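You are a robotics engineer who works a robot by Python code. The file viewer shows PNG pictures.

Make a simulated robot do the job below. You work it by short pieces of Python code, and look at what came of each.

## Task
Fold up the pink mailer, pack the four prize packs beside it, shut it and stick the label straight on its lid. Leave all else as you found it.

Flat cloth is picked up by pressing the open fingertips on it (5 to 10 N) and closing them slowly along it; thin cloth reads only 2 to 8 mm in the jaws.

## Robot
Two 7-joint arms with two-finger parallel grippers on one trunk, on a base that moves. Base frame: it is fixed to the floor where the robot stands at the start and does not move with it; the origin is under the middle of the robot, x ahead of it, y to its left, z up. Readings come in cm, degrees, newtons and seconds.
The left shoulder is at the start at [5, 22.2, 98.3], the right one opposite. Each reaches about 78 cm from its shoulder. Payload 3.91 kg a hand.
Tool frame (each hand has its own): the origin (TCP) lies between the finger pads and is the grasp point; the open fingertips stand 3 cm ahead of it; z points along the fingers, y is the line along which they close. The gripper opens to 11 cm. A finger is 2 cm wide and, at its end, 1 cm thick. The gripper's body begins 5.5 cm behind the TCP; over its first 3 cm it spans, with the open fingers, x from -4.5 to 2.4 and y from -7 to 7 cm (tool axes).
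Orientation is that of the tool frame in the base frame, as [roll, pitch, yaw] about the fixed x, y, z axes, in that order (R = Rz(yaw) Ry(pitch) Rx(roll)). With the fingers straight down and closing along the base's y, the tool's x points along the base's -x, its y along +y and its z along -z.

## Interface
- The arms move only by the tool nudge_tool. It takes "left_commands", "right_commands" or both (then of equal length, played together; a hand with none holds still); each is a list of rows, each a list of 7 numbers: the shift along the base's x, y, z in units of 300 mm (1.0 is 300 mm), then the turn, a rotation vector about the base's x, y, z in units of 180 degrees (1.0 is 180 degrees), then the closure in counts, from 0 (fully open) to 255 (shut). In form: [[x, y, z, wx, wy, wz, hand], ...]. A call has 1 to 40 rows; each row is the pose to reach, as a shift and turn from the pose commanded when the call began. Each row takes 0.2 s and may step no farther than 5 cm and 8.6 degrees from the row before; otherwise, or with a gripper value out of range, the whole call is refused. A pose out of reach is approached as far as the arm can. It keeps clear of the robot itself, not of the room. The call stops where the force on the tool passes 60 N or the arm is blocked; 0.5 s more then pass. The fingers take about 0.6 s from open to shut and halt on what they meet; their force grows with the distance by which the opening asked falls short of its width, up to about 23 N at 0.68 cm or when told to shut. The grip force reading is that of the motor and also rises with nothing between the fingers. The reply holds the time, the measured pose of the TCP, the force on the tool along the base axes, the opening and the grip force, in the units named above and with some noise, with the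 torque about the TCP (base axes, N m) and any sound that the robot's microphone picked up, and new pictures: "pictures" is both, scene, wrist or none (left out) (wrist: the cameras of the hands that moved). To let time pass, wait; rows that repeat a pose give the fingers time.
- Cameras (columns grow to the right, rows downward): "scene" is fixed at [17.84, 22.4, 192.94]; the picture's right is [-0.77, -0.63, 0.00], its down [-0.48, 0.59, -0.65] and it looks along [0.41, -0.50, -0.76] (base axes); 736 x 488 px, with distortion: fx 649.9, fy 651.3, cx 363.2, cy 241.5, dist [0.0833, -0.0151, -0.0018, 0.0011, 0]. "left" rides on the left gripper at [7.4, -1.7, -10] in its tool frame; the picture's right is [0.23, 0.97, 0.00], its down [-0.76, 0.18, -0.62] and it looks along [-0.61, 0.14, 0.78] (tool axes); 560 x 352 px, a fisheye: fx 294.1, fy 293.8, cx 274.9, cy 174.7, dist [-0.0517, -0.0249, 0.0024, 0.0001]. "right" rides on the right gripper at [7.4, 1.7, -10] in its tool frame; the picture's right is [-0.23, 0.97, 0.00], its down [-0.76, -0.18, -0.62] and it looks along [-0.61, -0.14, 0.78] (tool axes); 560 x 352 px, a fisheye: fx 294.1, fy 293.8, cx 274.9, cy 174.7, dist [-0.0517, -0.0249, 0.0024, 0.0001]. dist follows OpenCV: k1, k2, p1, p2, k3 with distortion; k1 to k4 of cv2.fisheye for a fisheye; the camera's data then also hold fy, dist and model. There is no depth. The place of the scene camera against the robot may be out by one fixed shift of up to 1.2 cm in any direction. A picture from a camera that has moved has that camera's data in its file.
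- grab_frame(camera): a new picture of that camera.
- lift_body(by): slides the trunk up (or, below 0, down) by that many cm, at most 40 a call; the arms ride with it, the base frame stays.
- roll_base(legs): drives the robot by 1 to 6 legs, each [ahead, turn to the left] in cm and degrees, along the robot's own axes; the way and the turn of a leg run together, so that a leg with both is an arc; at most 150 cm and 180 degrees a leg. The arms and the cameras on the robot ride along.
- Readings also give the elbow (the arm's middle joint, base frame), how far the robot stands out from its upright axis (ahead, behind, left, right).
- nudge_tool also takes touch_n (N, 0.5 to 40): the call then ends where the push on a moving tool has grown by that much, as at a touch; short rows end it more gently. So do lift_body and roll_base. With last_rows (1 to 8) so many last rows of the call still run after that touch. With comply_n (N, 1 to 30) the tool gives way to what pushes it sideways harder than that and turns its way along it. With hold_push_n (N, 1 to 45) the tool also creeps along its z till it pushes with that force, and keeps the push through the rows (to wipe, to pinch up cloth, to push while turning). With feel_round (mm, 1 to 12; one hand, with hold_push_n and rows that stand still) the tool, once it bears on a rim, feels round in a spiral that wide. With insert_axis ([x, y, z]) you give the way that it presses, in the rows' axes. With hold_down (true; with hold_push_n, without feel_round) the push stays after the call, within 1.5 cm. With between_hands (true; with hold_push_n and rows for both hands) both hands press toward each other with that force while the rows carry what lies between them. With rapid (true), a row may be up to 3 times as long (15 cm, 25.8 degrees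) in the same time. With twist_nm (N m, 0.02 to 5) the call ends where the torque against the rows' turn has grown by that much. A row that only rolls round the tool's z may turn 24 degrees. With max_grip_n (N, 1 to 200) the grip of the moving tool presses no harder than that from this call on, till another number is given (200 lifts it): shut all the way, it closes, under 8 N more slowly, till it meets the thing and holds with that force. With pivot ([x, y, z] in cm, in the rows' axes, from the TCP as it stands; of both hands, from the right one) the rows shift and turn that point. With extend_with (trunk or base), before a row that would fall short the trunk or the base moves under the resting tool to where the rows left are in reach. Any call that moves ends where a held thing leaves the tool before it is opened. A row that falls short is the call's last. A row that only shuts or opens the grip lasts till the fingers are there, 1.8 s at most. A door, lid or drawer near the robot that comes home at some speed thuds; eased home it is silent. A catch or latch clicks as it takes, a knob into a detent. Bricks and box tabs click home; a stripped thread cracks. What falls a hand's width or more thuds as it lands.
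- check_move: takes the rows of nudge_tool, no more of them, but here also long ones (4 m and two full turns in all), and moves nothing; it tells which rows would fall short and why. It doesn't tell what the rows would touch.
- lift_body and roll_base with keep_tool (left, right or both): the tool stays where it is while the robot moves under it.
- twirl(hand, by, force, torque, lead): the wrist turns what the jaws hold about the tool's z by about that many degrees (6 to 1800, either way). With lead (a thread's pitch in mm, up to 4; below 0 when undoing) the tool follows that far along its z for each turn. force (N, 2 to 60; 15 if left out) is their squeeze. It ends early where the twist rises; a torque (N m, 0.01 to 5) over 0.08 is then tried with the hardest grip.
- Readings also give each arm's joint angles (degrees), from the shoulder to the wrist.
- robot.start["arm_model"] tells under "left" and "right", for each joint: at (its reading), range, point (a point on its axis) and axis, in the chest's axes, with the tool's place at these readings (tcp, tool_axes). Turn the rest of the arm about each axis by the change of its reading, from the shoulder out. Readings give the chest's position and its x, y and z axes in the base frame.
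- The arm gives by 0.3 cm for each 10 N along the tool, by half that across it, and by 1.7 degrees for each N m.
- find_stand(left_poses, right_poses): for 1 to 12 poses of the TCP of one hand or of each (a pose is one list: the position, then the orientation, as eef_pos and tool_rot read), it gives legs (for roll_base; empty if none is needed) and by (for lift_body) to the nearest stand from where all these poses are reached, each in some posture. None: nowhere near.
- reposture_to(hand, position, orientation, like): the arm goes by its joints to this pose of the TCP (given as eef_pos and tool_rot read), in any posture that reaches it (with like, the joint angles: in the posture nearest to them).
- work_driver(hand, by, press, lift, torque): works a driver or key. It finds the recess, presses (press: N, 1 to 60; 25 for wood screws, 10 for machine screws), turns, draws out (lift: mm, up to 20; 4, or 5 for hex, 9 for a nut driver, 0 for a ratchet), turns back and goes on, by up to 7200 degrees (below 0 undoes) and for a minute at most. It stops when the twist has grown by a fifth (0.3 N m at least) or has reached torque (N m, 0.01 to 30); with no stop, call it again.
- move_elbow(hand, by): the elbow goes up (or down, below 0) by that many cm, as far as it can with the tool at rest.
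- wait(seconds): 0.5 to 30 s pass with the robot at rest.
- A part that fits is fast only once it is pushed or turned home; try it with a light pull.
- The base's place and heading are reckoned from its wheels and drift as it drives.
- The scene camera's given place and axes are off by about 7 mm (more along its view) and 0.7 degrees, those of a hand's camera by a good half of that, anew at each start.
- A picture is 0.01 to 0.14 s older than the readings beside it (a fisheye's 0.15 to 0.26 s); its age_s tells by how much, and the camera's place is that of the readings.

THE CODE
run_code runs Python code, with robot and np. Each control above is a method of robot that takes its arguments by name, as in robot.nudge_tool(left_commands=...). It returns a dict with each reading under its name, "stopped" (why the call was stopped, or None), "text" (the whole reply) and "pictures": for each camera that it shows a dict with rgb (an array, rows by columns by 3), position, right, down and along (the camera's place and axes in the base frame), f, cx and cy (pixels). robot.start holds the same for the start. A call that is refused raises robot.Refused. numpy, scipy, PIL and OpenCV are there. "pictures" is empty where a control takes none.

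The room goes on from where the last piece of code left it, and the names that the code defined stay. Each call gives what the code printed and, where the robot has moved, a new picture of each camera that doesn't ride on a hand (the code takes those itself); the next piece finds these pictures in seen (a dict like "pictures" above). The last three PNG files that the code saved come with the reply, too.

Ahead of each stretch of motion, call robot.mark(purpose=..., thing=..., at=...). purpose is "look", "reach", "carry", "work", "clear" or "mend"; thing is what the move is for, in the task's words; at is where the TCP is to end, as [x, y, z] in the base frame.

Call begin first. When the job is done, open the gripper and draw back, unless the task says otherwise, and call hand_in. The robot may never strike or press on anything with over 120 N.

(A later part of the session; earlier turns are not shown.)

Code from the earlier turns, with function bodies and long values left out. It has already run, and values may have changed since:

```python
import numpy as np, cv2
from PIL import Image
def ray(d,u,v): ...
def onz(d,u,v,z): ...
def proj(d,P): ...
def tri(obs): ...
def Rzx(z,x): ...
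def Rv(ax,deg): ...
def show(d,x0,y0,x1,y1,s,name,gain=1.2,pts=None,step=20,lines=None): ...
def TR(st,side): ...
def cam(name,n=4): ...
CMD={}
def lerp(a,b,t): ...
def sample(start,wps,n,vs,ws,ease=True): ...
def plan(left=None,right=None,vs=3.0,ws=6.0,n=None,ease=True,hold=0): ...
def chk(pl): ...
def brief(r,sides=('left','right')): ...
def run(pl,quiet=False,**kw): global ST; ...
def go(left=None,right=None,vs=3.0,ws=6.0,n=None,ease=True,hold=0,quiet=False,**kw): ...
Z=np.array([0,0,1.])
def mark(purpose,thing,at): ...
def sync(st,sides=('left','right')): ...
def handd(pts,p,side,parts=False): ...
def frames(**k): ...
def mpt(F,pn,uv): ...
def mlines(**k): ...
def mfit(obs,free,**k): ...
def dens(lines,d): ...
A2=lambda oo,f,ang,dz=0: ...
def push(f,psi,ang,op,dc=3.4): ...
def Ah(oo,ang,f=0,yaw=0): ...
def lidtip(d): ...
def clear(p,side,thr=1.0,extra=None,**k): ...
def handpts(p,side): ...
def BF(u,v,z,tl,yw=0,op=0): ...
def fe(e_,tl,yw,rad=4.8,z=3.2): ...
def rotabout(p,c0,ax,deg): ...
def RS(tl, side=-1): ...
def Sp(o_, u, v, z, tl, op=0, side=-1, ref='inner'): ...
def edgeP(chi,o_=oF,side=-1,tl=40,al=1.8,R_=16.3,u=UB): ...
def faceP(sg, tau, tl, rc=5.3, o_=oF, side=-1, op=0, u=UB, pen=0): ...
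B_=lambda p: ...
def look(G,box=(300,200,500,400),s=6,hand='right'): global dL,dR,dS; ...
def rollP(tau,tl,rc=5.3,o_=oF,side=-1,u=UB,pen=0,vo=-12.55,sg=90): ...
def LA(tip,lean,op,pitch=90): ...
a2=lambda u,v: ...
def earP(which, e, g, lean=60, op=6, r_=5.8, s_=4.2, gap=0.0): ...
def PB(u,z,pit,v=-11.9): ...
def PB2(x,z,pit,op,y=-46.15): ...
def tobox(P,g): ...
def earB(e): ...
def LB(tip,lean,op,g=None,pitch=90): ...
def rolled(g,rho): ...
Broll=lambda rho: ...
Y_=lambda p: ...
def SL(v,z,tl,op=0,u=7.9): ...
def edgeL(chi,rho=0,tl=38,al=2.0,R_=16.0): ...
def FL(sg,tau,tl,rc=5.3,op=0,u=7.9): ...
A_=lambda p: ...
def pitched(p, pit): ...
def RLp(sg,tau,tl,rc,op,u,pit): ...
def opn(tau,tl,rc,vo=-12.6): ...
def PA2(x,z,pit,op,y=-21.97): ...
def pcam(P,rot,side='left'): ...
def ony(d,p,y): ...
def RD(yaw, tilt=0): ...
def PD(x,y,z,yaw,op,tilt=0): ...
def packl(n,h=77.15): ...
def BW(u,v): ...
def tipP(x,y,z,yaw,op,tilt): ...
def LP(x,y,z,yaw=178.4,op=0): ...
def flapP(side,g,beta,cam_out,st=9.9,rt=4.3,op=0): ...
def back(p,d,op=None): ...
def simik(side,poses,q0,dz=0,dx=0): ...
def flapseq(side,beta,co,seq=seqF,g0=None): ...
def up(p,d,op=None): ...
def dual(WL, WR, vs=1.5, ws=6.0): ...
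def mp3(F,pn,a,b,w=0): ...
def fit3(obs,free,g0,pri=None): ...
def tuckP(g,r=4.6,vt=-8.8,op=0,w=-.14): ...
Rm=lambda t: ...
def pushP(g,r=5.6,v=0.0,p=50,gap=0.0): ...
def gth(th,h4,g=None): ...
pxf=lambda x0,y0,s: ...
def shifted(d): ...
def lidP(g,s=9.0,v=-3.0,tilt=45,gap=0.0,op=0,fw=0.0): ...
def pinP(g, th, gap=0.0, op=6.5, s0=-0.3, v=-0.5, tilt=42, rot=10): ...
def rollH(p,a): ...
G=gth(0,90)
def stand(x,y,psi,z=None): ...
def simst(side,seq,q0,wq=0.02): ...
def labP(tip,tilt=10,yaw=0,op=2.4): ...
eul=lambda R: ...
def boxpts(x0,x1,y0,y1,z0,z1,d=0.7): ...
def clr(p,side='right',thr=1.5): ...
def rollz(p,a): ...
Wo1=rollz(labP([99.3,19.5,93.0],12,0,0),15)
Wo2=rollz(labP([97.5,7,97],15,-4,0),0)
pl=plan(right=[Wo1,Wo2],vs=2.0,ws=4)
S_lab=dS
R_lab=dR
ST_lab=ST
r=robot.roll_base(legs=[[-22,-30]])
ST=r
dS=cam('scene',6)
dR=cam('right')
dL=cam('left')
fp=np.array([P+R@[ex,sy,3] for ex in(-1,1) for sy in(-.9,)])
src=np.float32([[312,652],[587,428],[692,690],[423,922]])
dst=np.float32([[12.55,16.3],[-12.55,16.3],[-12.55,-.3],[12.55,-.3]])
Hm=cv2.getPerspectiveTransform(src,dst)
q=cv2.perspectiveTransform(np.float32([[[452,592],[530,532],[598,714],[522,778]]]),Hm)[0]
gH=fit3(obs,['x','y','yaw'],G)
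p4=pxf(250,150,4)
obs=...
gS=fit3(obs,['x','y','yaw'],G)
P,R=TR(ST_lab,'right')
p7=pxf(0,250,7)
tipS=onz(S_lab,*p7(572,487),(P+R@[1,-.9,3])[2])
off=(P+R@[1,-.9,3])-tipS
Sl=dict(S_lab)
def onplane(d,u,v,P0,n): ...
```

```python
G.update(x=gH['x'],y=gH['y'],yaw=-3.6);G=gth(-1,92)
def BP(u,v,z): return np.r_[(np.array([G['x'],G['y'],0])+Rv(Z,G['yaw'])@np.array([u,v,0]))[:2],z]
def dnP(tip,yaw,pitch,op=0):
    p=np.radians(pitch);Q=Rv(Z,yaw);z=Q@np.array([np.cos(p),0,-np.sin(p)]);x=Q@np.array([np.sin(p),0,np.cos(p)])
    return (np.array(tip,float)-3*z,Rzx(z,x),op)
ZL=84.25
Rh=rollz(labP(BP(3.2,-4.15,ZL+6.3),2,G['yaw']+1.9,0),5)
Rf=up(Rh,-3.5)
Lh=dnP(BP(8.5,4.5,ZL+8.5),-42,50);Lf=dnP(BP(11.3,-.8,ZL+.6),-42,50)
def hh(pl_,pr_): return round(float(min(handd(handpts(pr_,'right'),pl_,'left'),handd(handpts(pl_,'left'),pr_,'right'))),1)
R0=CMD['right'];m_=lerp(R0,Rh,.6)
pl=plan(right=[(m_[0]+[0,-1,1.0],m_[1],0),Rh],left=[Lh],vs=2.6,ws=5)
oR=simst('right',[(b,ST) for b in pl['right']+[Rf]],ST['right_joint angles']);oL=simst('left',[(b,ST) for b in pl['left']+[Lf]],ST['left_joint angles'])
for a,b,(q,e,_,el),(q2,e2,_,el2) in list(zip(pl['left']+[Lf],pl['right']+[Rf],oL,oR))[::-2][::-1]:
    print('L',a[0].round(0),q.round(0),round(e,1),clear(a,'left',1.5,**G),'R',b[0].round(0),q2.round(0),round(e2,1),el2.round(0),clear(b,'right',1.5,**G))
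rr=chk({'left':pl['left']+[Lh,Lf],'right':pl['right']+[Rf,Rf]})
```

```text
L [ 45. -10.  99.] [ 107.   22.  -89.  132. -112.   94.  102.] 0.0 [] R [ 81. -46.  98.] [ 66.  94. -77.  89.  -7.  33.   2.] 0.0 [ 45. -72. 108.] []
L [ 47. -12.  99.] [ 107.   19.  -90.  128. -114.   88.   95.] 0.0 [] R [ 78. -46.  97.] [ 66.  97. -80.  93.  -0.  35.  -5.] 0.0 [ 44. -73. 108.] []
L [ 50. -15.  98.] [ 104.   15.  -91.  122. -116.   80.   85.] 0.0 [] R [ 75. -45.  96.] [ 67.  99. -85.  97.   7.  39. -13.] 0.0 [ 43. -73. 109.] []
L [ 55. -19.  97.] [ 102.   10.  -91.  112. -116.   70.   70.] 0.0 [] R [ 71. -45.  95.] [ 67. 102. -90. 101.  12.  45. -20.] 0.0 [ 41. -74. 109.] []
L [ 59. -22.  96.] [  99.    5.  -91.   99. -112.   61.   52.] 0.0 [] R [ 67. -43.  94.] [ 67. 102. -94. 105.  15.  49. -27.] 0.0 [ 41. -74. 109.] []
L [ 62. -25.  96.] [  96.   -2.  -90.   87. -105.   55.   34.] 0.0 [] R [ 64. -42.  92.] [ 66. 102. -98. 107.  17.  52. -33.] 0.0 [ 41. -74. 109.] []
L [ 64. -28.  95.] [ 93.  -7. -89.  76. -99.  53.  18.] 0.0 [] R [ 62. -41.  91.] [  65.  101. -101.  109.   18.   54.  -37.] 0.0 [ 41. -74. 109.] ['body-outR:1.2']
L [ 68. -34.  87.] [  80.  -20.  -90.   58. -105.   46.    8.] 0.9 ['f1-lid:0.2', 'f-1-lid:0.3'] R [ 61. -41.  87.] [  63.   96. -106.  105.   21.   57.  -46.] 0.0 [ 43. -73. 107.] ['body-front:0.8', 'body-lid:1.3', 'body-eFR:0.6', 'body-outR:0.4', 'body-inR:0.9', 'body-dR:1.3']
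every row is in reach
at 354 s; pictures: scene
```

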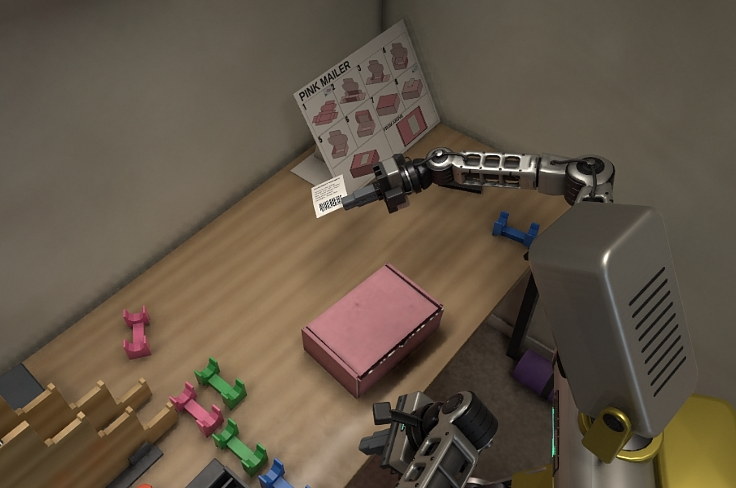

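```python
print(min(hh(a,b) for a,b in zip(pl['left'],pl['right'])),hh(Lf,Rf))
mark('carry','shipping label',Rf[0])
r=run(pl)
dS=cam('scene',6);dR=cam('right');dL=cam('left')
show(dS,280,220,480,410,5,'s.png',1.2)
show(dL,0,0,560,352,2,'a.png',1.1,step=40,lines=dens(mlines(**G),dL))
show(dR,0,0,560,352,2,'b.png',1.3,step=40,lines=dens(mlines(**G),dR))
```

```text
10.3 3.1
t 357.5 stopped: None
  left pos [65.54, -28.53, 95.12] rot [179.7, -40.0, -41.9] F [0.3, -0.3, 0.8] T [0.02, -0.01, 0.02] open 0.02 grip 0.4 
     q [89.8, -10.3, -85.6, 69.4, -97.6, 54.5, 9.5] elbow [36.22, 0.24, 107.34]
  right pos [60.9, -40.95, 90.62] rot [-92.1, 4.9, -1.7] F [-0.3, 0.8, -0.2] T [0.02, -0.02, 0.01] open 0.01 grip 13.4 
     q [64.5, 100.2, -102.0, 109.0, 18.0, 55.5, -39.2] elbow [41.99, -73.28, 109.01]
  >> left joints allow a turn about the tool's z of: [180.0, -170.0]
  >> right joints allow a turn about the tool's z of: [220.0, -140.0]
  err left [ 0.17 -0.02  0.07] [-0.2  0.2 -0.1]
  err right [ 0.02  0.15 -0.03] [-0.1 -0.1  0.2]
at 358 s; pictures: scene, s.png, a.png, b.png
```

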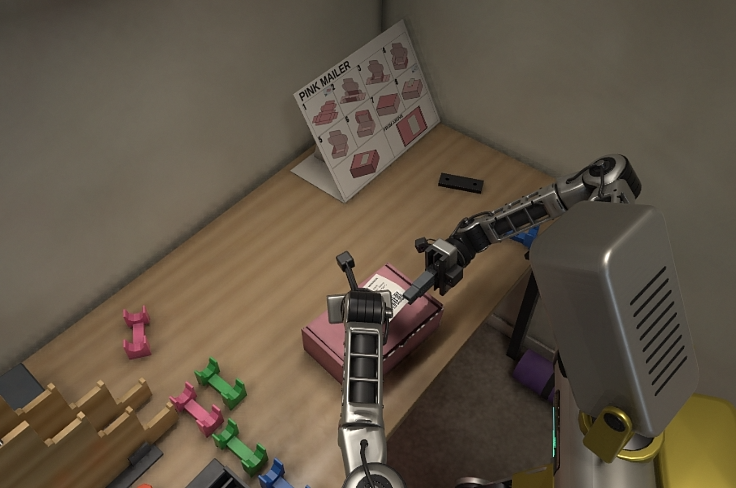

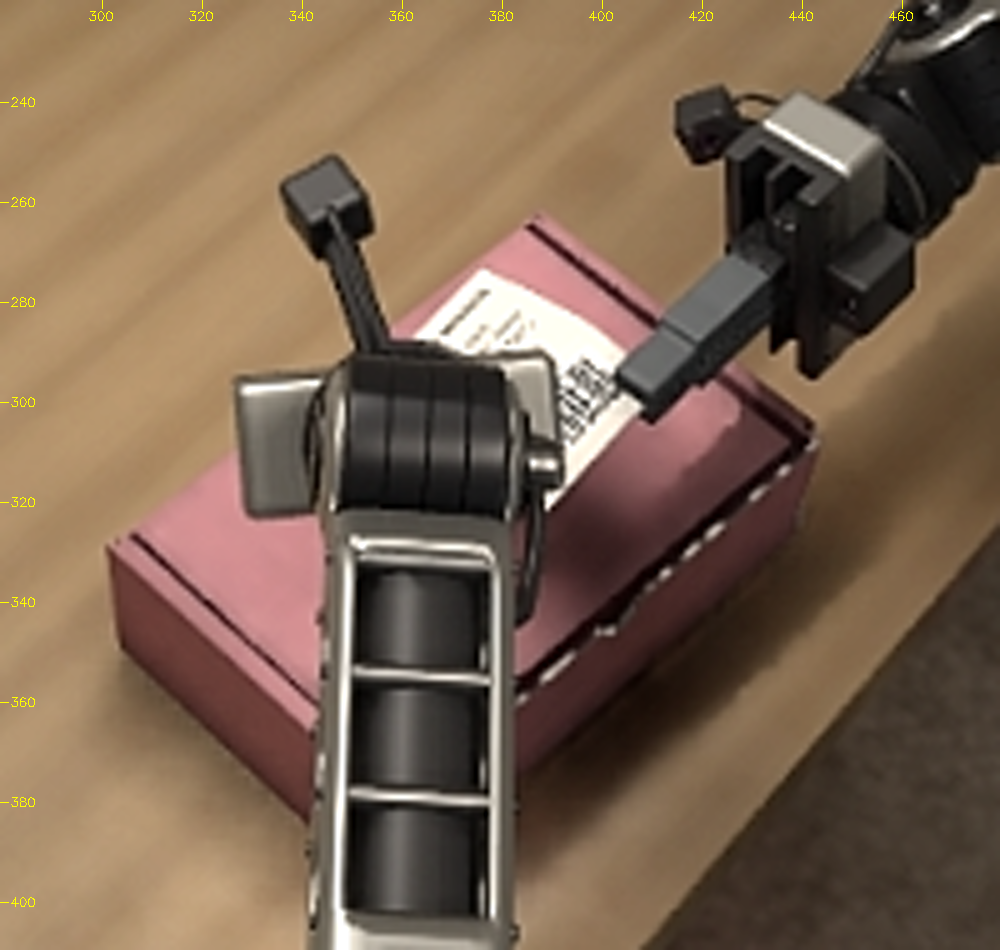

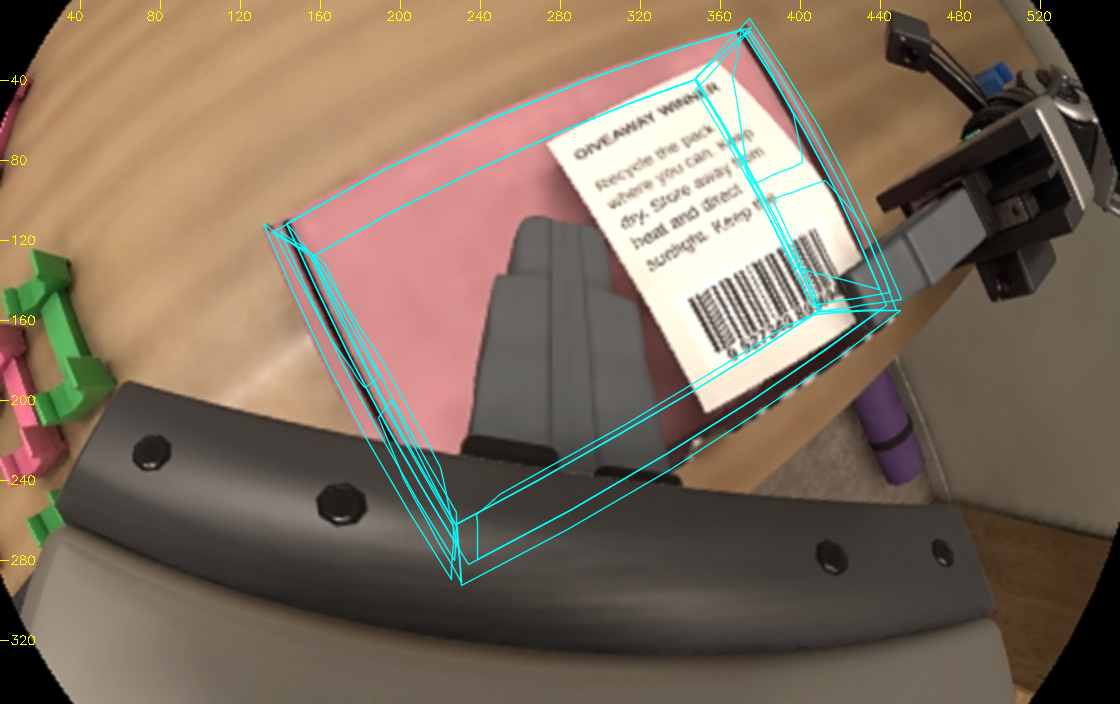

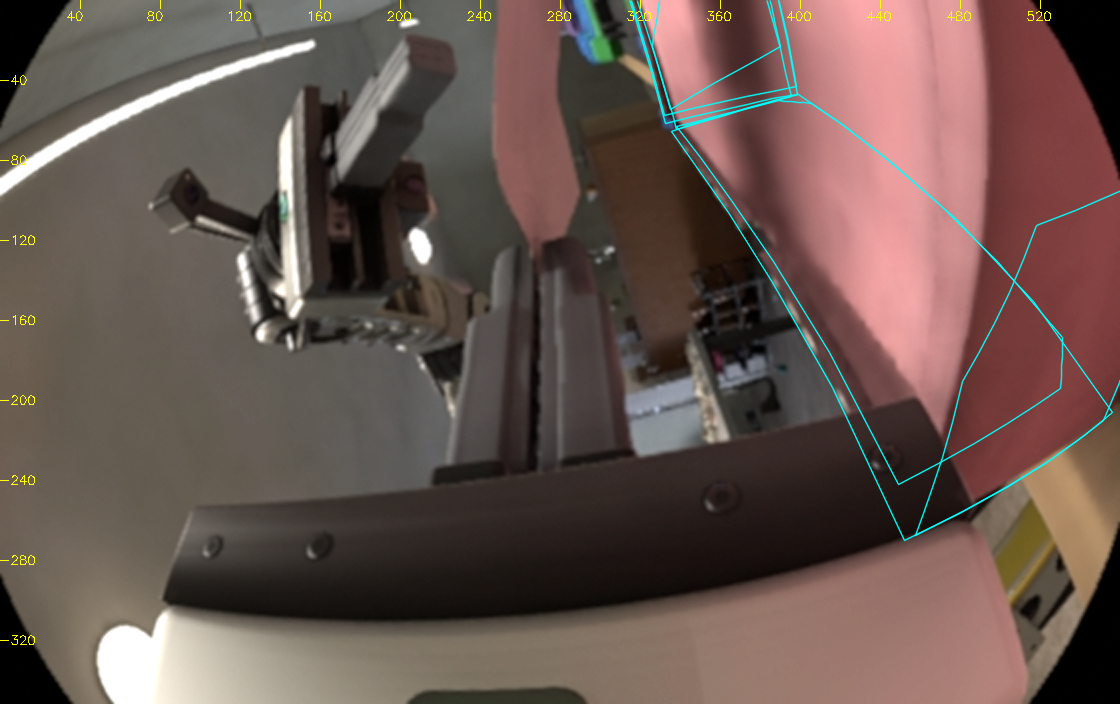

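```python
show(dL,255,0,465,230,5,'a.png',0.95,step=10)
show(dL,120,90,260,240,6,'c.png',1.3,step=10)
show(dR,230,0,320,140,7,'b.png',1.4,step=10)
```

```text
at 358 s; pictures: a.png, c.png, b.png
```

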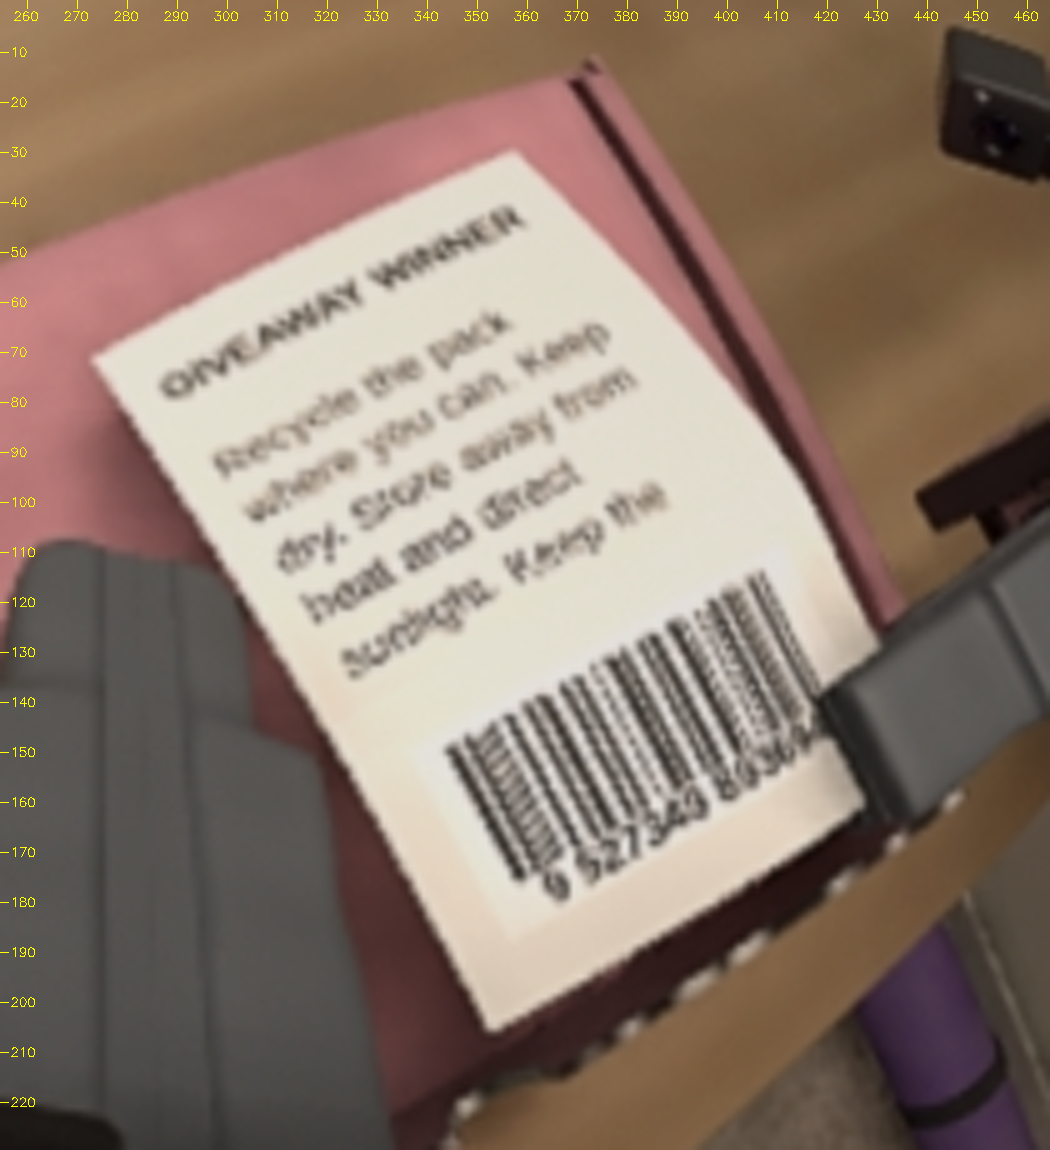

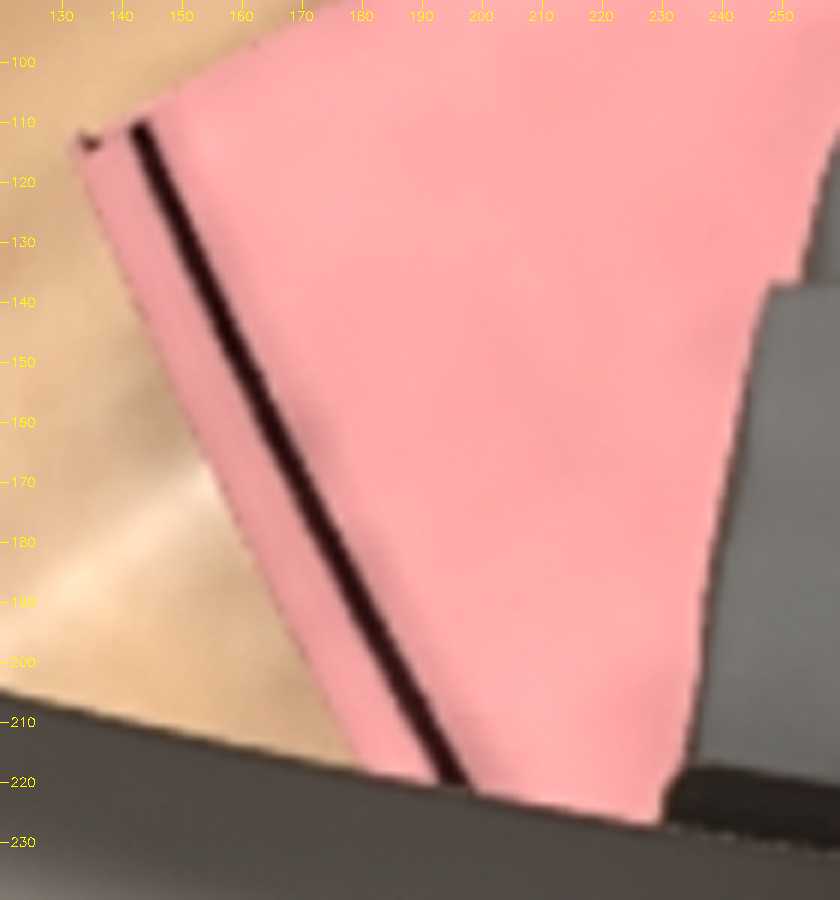

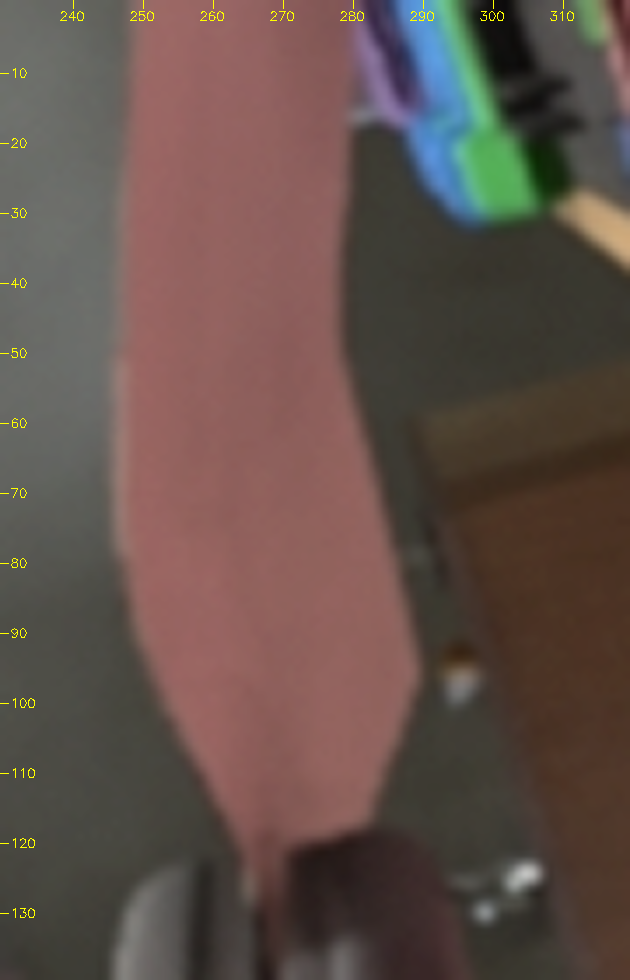

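```python
p5=pxf(255,0,5);p6=pxf(120,90,6);ps5=pxf(280,220,5)
def tb(P): return tobox(P,G).round(2)
for nm,px,z in(('R back outer',p5(596,57),84.15),('L back outer',p6(65,145),84.15),('gapL back',p6(138,125),84.1),('gapL front',p6(453,780),84.0),('gapR back',p5(576,85),84.1),('gapR mid',p5(722,325),84.05),('L outer mid',p6(365,765),84.15),('R outer mid',p5(905,605),84.15),
  ('back edge',p5(5,245),84.2),('back edge',p5(300,143),84.2),('back edge',p6(335,3),84.2),('front',p5(632,1027),84),('front',p5(843,882),84),('front',p5(953,800),84),('front',p5(467,1108),84)):
    print(nm,tb(onz(dL,*px,z)))
Ss=dict(dS)
# scene camera brought into the hands' frame through the two box fits
Q=Rv(Z,G['yaw']-gS['yaw']);o1=np.array([gS['x'],gS['y'],0]);o2=np.array([G['x'],G['y'],0])
Ss['position']=o2+Q@(dS['position']-o1)
for k_ in('right','down','along'): Ss[k_]=Q@np.array(dS[k_])
NL=tri([(dL,*p5(490,1033)),(dR,289.6,96)]);FR=tri([(dL,*p5(514,149)),(Ss,*ps5(483,268))])
print('near left',tb(NL[0]),NL[1],'far right',tb(FR[0]),FR[1])
P,R=TR(ST,'right');print('tips',tb(P+3*R[:,2]),'near edge at the jaws',tb(onplane(dL,*p5(864,806),P,R[:,1])),'right edge at the jaws',tb(onplane(dL,*p5(880,645),P,R[:,1])))
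for z in(86,86.5,87,87.5): print(z,'far left',tb(onz(dL,*p5(90,360),z)),'far right',tb(onz(dL,*p5(514,149),z)),np.linalg.norm(onz(dL,*p5(90,360),z)-FR[0]).round(2))
print('body face',tb(P+R@[0,7,-5.5]))
```

```text
R back outer [ 15.84 -12.04   7.85]
L back outer [15.96 12.44  7.85]
gapL back [15.67 11.4   7.8 ]
gapL front [ 6.05 11.5   7.7 ]
gapR back [ 15.36 -11.14   7.8 ]
gapR mid [  9.77 -11.05   7.75]
L outer mid [ 6.76 12.4   7.85]
R outer mid [  3.35 -11.96   7.85]
back edge [16.02  0.99  7.9 ]
back edge [15.85 -4.74  7.9 ]
back edge [15.76  8.29  7.9 ]
front [-0.46 -2.4   7.7 ]
front [-0.51 -7.75  7.7 ]
front [ -0.54 -11.21   7.7 ]
front [-0.06  0.93  7.7 ]
near left [ 2.36  1.75 12.89] [0.01, 0.01] far right [13.18 -5.91 11.81] [0.05, 0.05]
tips [ 3.2  -4.   14.21] near edge at the jaws [ 2.5  -4.08 14.27] right edge at the jaws [ 4.21 -5.6  14.19]
86 far left [13.04  1.28  9.7 ] far right [13.82 -7.41  9.7 ] 7.5
86.5 far left [12.9   1.43 10.2 ] far right [13.66 -7.04 10.2 ] 7.53
87 far left [12.76  1.59 10.7 ] far right [13.5  -6.67 10.7 ] 7.59
87.5 far left [12.62  1.74 11.2 ] far right [13.34 -6.3  11.2 ] 7.7
body face [  2.92 -12.76   7.55]
at 358 s; pictures: none, as the robot has not moved
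```

```python
Rf=rollz(labP(BP(3.5,-4.1,ZL+2.65),1,G['yaw']+1.6,0),5)
Rm_=(np.r_[Rf[0][:2],Rf[0][2]+2.6],Rf[1],0)
Lm=dnP(BP(11.2,0.2,ZL+4.2),-42,50)
pl=plan(right=[Rm_,Rf],left=[Lm],vs=0.75,ws=3,n=9)
print(min(hh(a,b) for a,b in zip(pl['left'],pl['right'])))
mark('carry','shipping label',Rf[0])
r=run(pl,touch_n=4)
dS=cam('scene',4);dR=cam('right');dL=cam('left')
show(dL,0,0,560,352,2,'a.png',1.0,step=40)
show(dR,0,0,560,352,2,'b.png',1.3,step=40)
```

```text
6.3
t 360.7 stopped: None
  left pos [67.79, -32.84, 90.63] rot [179.8, -40.0, -42.0] F [0.5, -0.4, -0.5] T [-0.03, -0.04, -0.01] open 0.02 grip 0.8 
     q [85.2, -21.4, -88.3, 54.3, -98.8, 50.3, 4.9] elbow [37.15, -5.36, 105.07]
  right pos [61.21, -41.2, 87.06] rot [-90.9, 5.1, -2.1] F [-0.4, 0.9, 0.0] T [-0.01, -0.01, 0.01] open 0.01 grip 13.6 
     q [62.2, 94.9, -106.4, 103.8, 23.2, 58.6, -47.3] elbow [43.77, -72.67, 107.49]
  >> left joints allow a turn about the tool's z of: [170.0, -170.0]
  >> right joints allow a turn about the tool's z of: [220.0, -120.0]
  err left [-0.01  0.13 -0.12] [-0.1  0.1 -0.1]
  err right [ 0.04 -0.13  0.11] [ 0.1  0.1 -0. ]
at 361 s; pictures: scene, a.png, b.png
```

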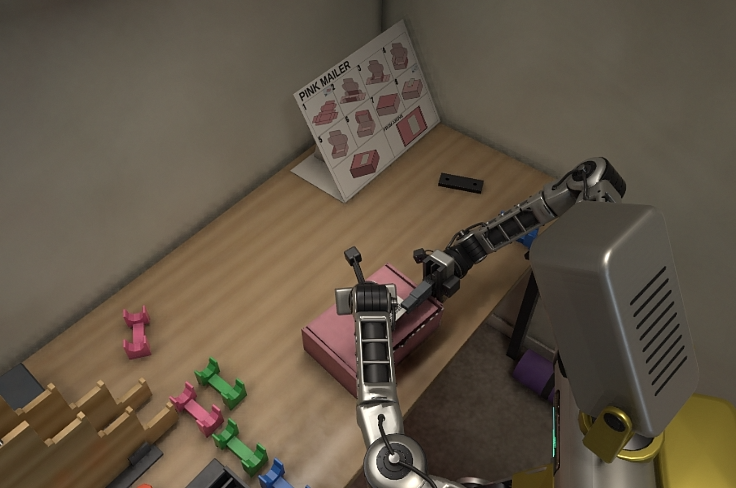

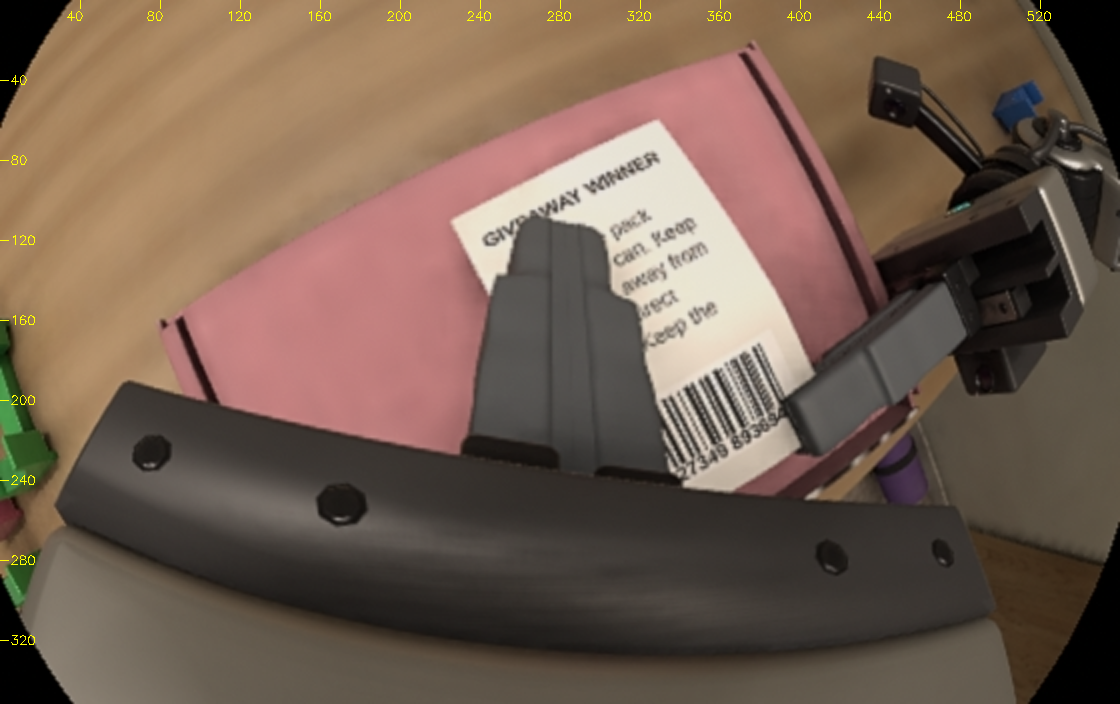

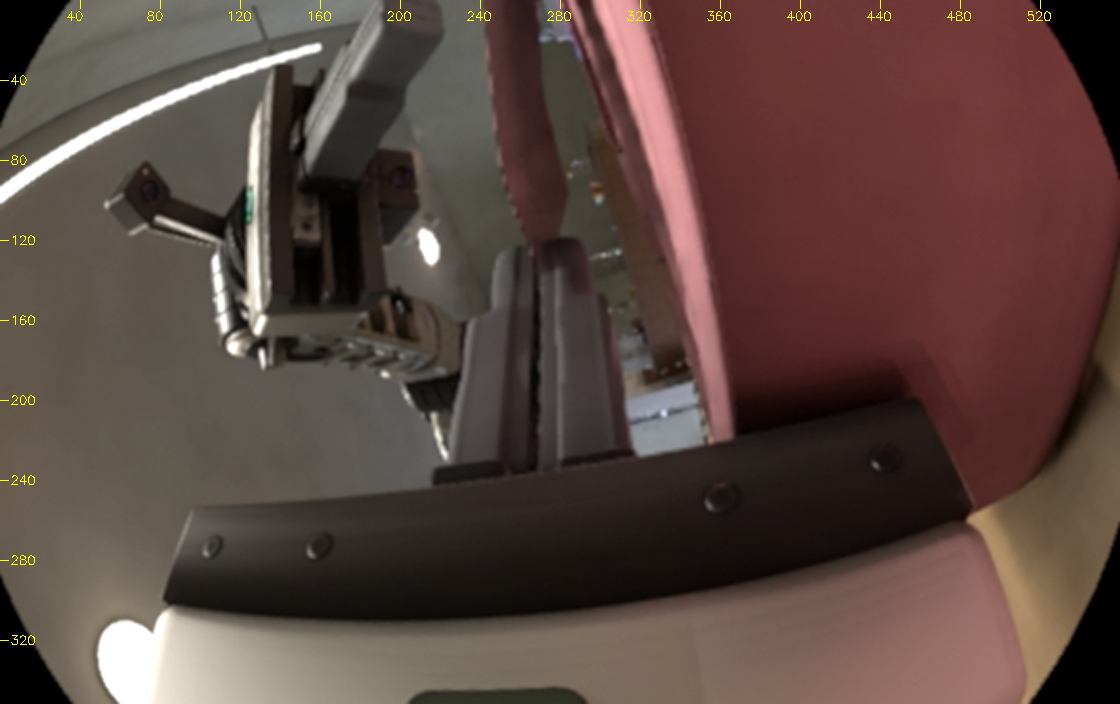

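```python
def lidview(d,name,z=84.15,s=36,gain=1.0):
    W=int(28*s);Hh=int(20*s);jj,ii=np.meshgrid(np.arange(W),np.arange(Hh))
    uvb=np.c_[18-ii.ravel()/s,14-jj.ravel()/s,np.zeros(ii.size)]
    P=uvb@Rv(Z,G['yaw']).T+[G['x'],G['y'],z]
    uv=proj(d,P).astype(np.float32);im=cv2.remap(d['rgb'],uv[:,0].reshape(Hh,W),uv[:,1].reshape(Hh,W),cv2.INTER_CUBIC)
    im=np.clip(im*gain,0,255).astype(np.uint8)
    for u in range(-2,18,2):
        cv2.putText(im,str(u),(2,int((18-u)*s)+4),0,.45,(255,255,0),1)
        for v in range(-12,14,2): cv2.drawMarker(im,(int((14-v)*s),int((18-u)*s)),(0,160,255),cv2.MARKER_CROSS,5,1)
    for v in range(-12,14,2): cv2.putText(im,str(v),(int((14-v)*s)-8,12),0,.45,(255,255,0),1)
    Image.fromarray(im).save(name)
lidview(dL,'a.png')
for nm,px in(('far left',a2(450,220)),('far right',a2(659,120))): print(nm,[tb(onz(dL,*px,z)).tolist() for z in(84.15,84.5,85)])
```

```text
far left [[14.06, 1.69, 7.85], [13.98, 1.72, 8.2], [13.87, 1.77, 8.7]]
far right [[14.22, -6.15, 7.85], [14.13, -5.96, 8.2], [14.01, -5.69, 8.7]]
at 361 s; pictures: a.png
```

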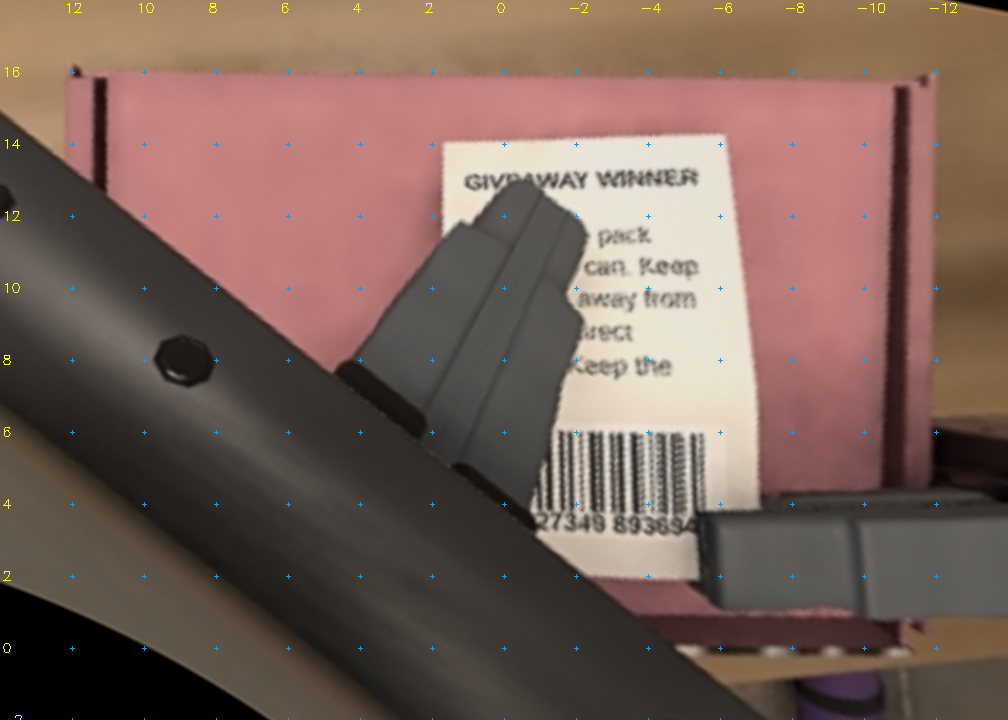

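```python
R0=CMD['right'];cpt=BP(8,-2,ZL);Q=Rv(Z,-0.8)
Rf2=(cpt+Q@(R0[0]-cpt)+Rv(Z,G['yaw'])@[-.25,0,0],Q@R0[1],0)
print(tb(R0[0]),tb(Rf2[0]))
L1=dnP(BP(12.0,-1.1,ZL+1.7),-44,48);L2=dnP(BP(12.0,-1.1,ZL-0.3),-44,48)
rr=chk({'left':[L1,L2],'right':[Rf2,Rf2]});assert 'every row' in rr['text']
mark('work','shipping label',L2[0])
r=run({'left':sample(CMD['left'],[L1],4,1,3),'right':sample(R0,[Rf2],3,1,3)+[Rf2]},quiet=True)
r=go(left=[L2],vs=0.3,ease=False,touch_n=7)
print('tip',tb(CMD['left'][0]+3*CMD['left'][1][:,2]))
dL=cam('left');dR=cam('right');lidview(dL,'a.png');show(dR,0,0,560,352,2,'b.png',1.3,step=40)
```

```text
[ 3.58 -7.1  10.65] [ 3.26 -7.04 10.65]
left hand would fall short: row 1, 2 (row 1: joint 2 at its end (1 is at the shoulder); short by 0.4 cm and 0.0 degrees; no clear posture reaches the last pose from here; it does with the base 10.0 cm ahead and 0.0 to the left; it does with the tool turned by [-2.0, -13.0, 7.0] degrees about the base axes; with extend_with the robot looks for a place from which the rows are in reach)
Traceback (most recent call last):
  File "code202", line 5, in <module>
    rr=chk({'left':[L1,L2],'right':[Rf2,Rf2]});assert 'every row' in rr['text']
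                                                      ^^^^^^^^^^^^^^^^^^^^^^^^^
AssertionError
at 361 s; pictures: scene
```

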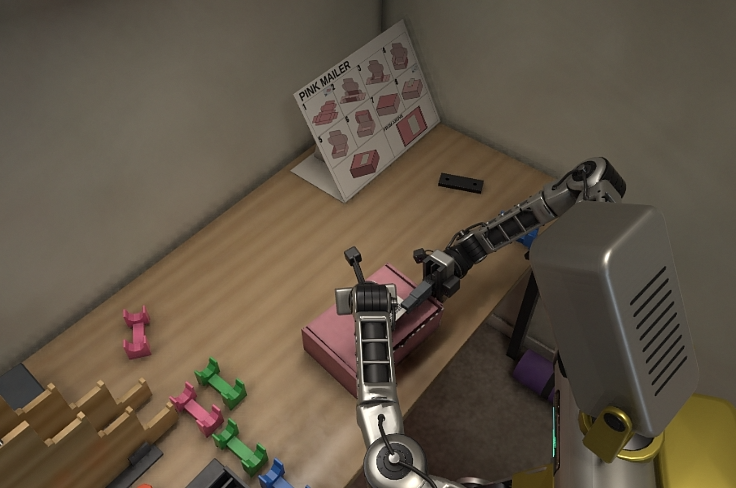

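```python
for yw,pt in((-44,42),(-47,40),(-50,38)):
    L1=dnP(BP(12.0,-1.1,ZL+1.7),yw,pt);L2=dnP(BP(12.0,-1.1,ZL-0.3),yw,pt)
    q,e,_,el=simst('left',[(L2,ST)],ST['left_joint angles'])[0]
    print(yw,pt,q.round(0),round(e,2),hh(up(L2,1),Rf2),clear(up(L2,1),'left',2.5,**G))
    rr=chk({'left':[L1,L2],'right':[Rf2,Rf2]})
```

```text
-44 42 [  76.  -20.  -90.   55. -105.   38.    3.] 0.12 3.0 ['f1-lid:0.3', 'f-1-lid:0.2']
every row is in reach
-47 40 [  75.  -19.  -90.   54. -101.   36.   -5.] 0.01 3.4 ['f1-lid:0.3', 'f-1-lid:0.2']
every row is in reach
-50 38 [ 73. -19. -88.  54. -97.  35. -13.] 0.01 3.9 ['f1-lid:0.3', 'f-1-lid:0.2']
every row is in reach
at 361 s; pictures: scene
```

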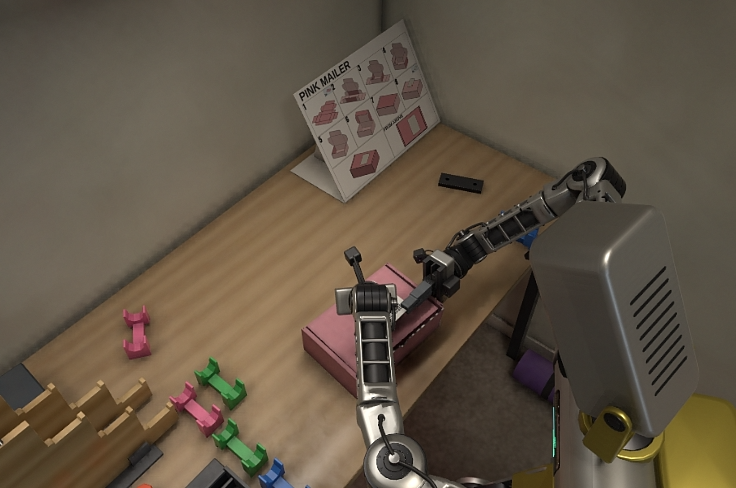

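```python
L1=dnP(BP(12.2,-1.2,ZL+1.8),-46,41);L2=dnP(BP(12.2,-1.2,ZL-0.3),-46,41)
rr=chk({'left':[L1,L2],'right':[Rf2,Rf2]});assert 'every row' in rr['text']
mark('work','shipping label',L2[0])
r=run({'left':sample(CMD['left'],[L1],4,1,3),'right':sample(R0,[Rf2],3,1,3)+[Rf2]},quiet=True)
r=go(left=[L2],vs=0.3,ease=False,touch_n=7)
print('tip',tb(CMD['left'][0]+3*CMD['left'][1][:,2]))
dL=cam('left');dR=cam('right');lidview(dL,'a.png');show(dR,0,0,560,352,2,'b.png',1.3,step=40)
```

```text
every row is in reach
t 363.9 stopped: stopped in row 7 (left hand): the force on the tool changed by as much as was asked; the commanded pose now lies on the row's line, as far along as the tool got
  left pos [68.58, -34.19, 86.79] rot [179.9, -49.0, -46.0] F [0.3, 0.2, 1.5] T [-0.04, -0.01, -0.02] open 0.02 grip 0.9 
     q [76.7, -20.6, -89.3, 52.9, -100.4, 37.9, -3.7] elbow [36.74, -5.44, 101.48]
  right pos [61.06, -40.91, 86.86] rot [-91.0, 5.3, -2.7] F [0.7, 0.1, -1.0] T [-0.05, 0.01, 0.01] open 0.01 grip 13.4 
     q [62.0, 95.3, -106.5, 104.8, 23.9, 57.7, -48.1] elbow [43.72, -72.86, 107.43]
  >> left joints allow a turn about the tool's z of: [170.0, -180.0]
  >> stopped in row 7 (left hand): the force on the tool changed by as much as was asked; the commanded pose now lies on the row's line, as far along as the tool got
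  err left [-0.    0.01  0.04] [-0.1 -0.  -0. ]
tip [12.22 -1.3   8.48]
at 364 s; pictures: scene, a.png, b.png
```

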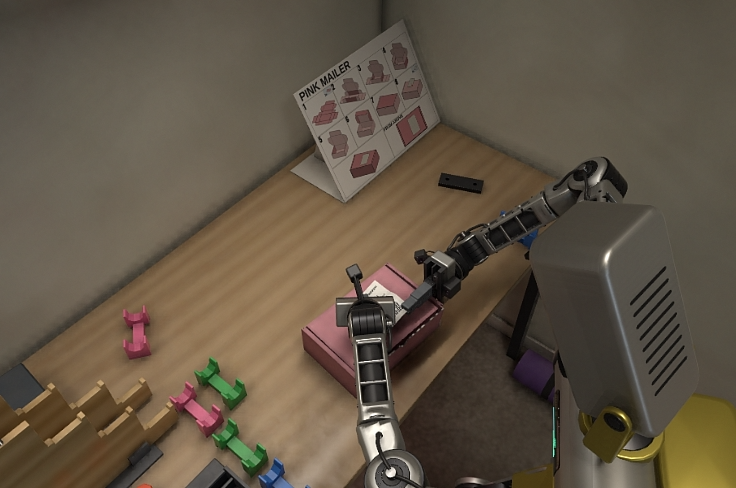

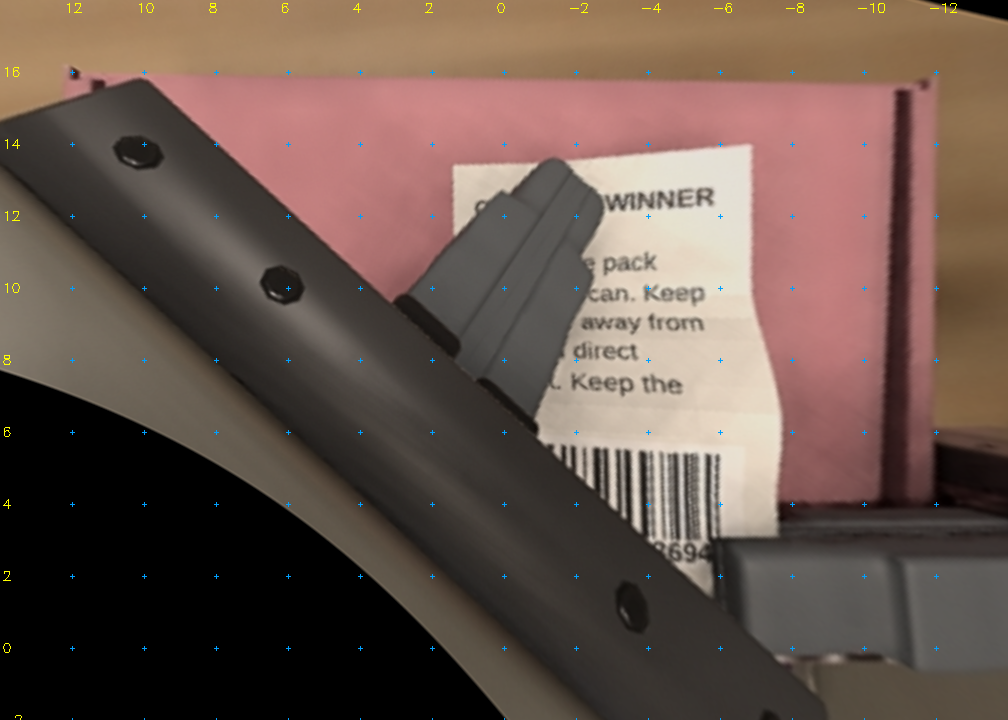

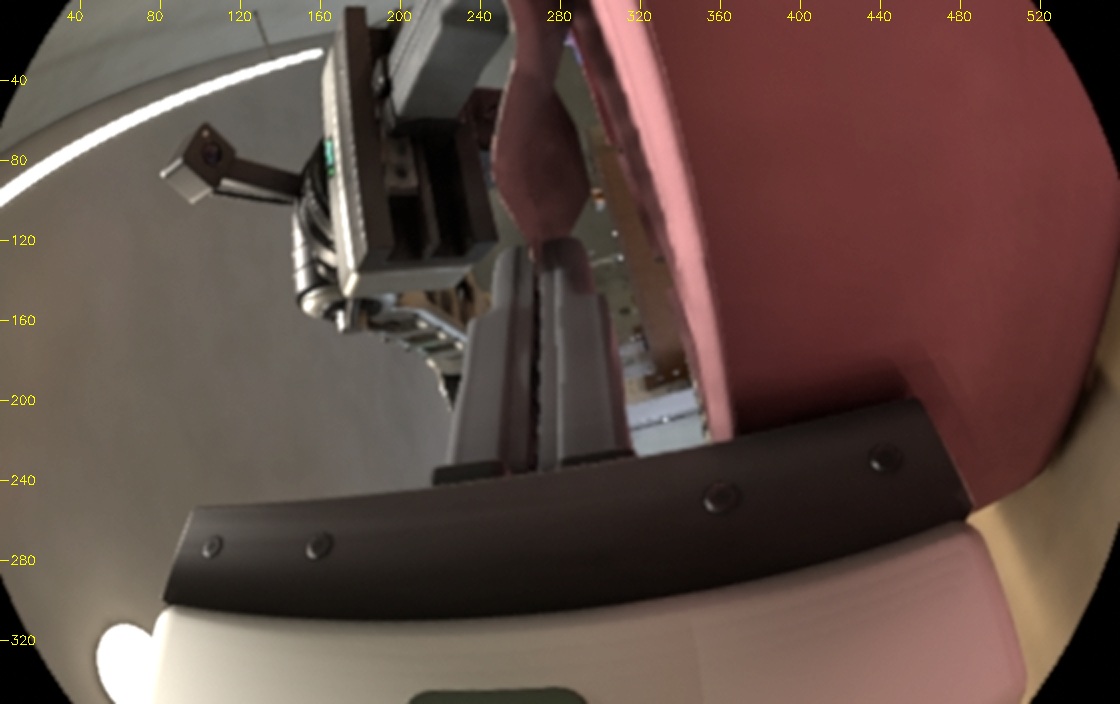

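```python
dS=cam('scene',6)
def toHands(d):
    Ss=dict(d);Q=Rv(Z,G['yaw']-gS['yaw']);o1=np.array([gS['x'],gS['y'],0]);o2=np.array([G['x'],G['y'],0])
    Ss['position']=o2+Q@(d['position']-o1)
    for k_ in('right','down','along'): Ss[k_]=Q@np.array(d[k_])
    return Ss
Ss=toHands(dS)
show(dS,345,255,450,335,9,'s.png',1.0,step=10)
show(dL,210,30,440,250,5,'a.png',1.0,step=10)
```

```text
at 364 s; pictures: s.png, a.png
```

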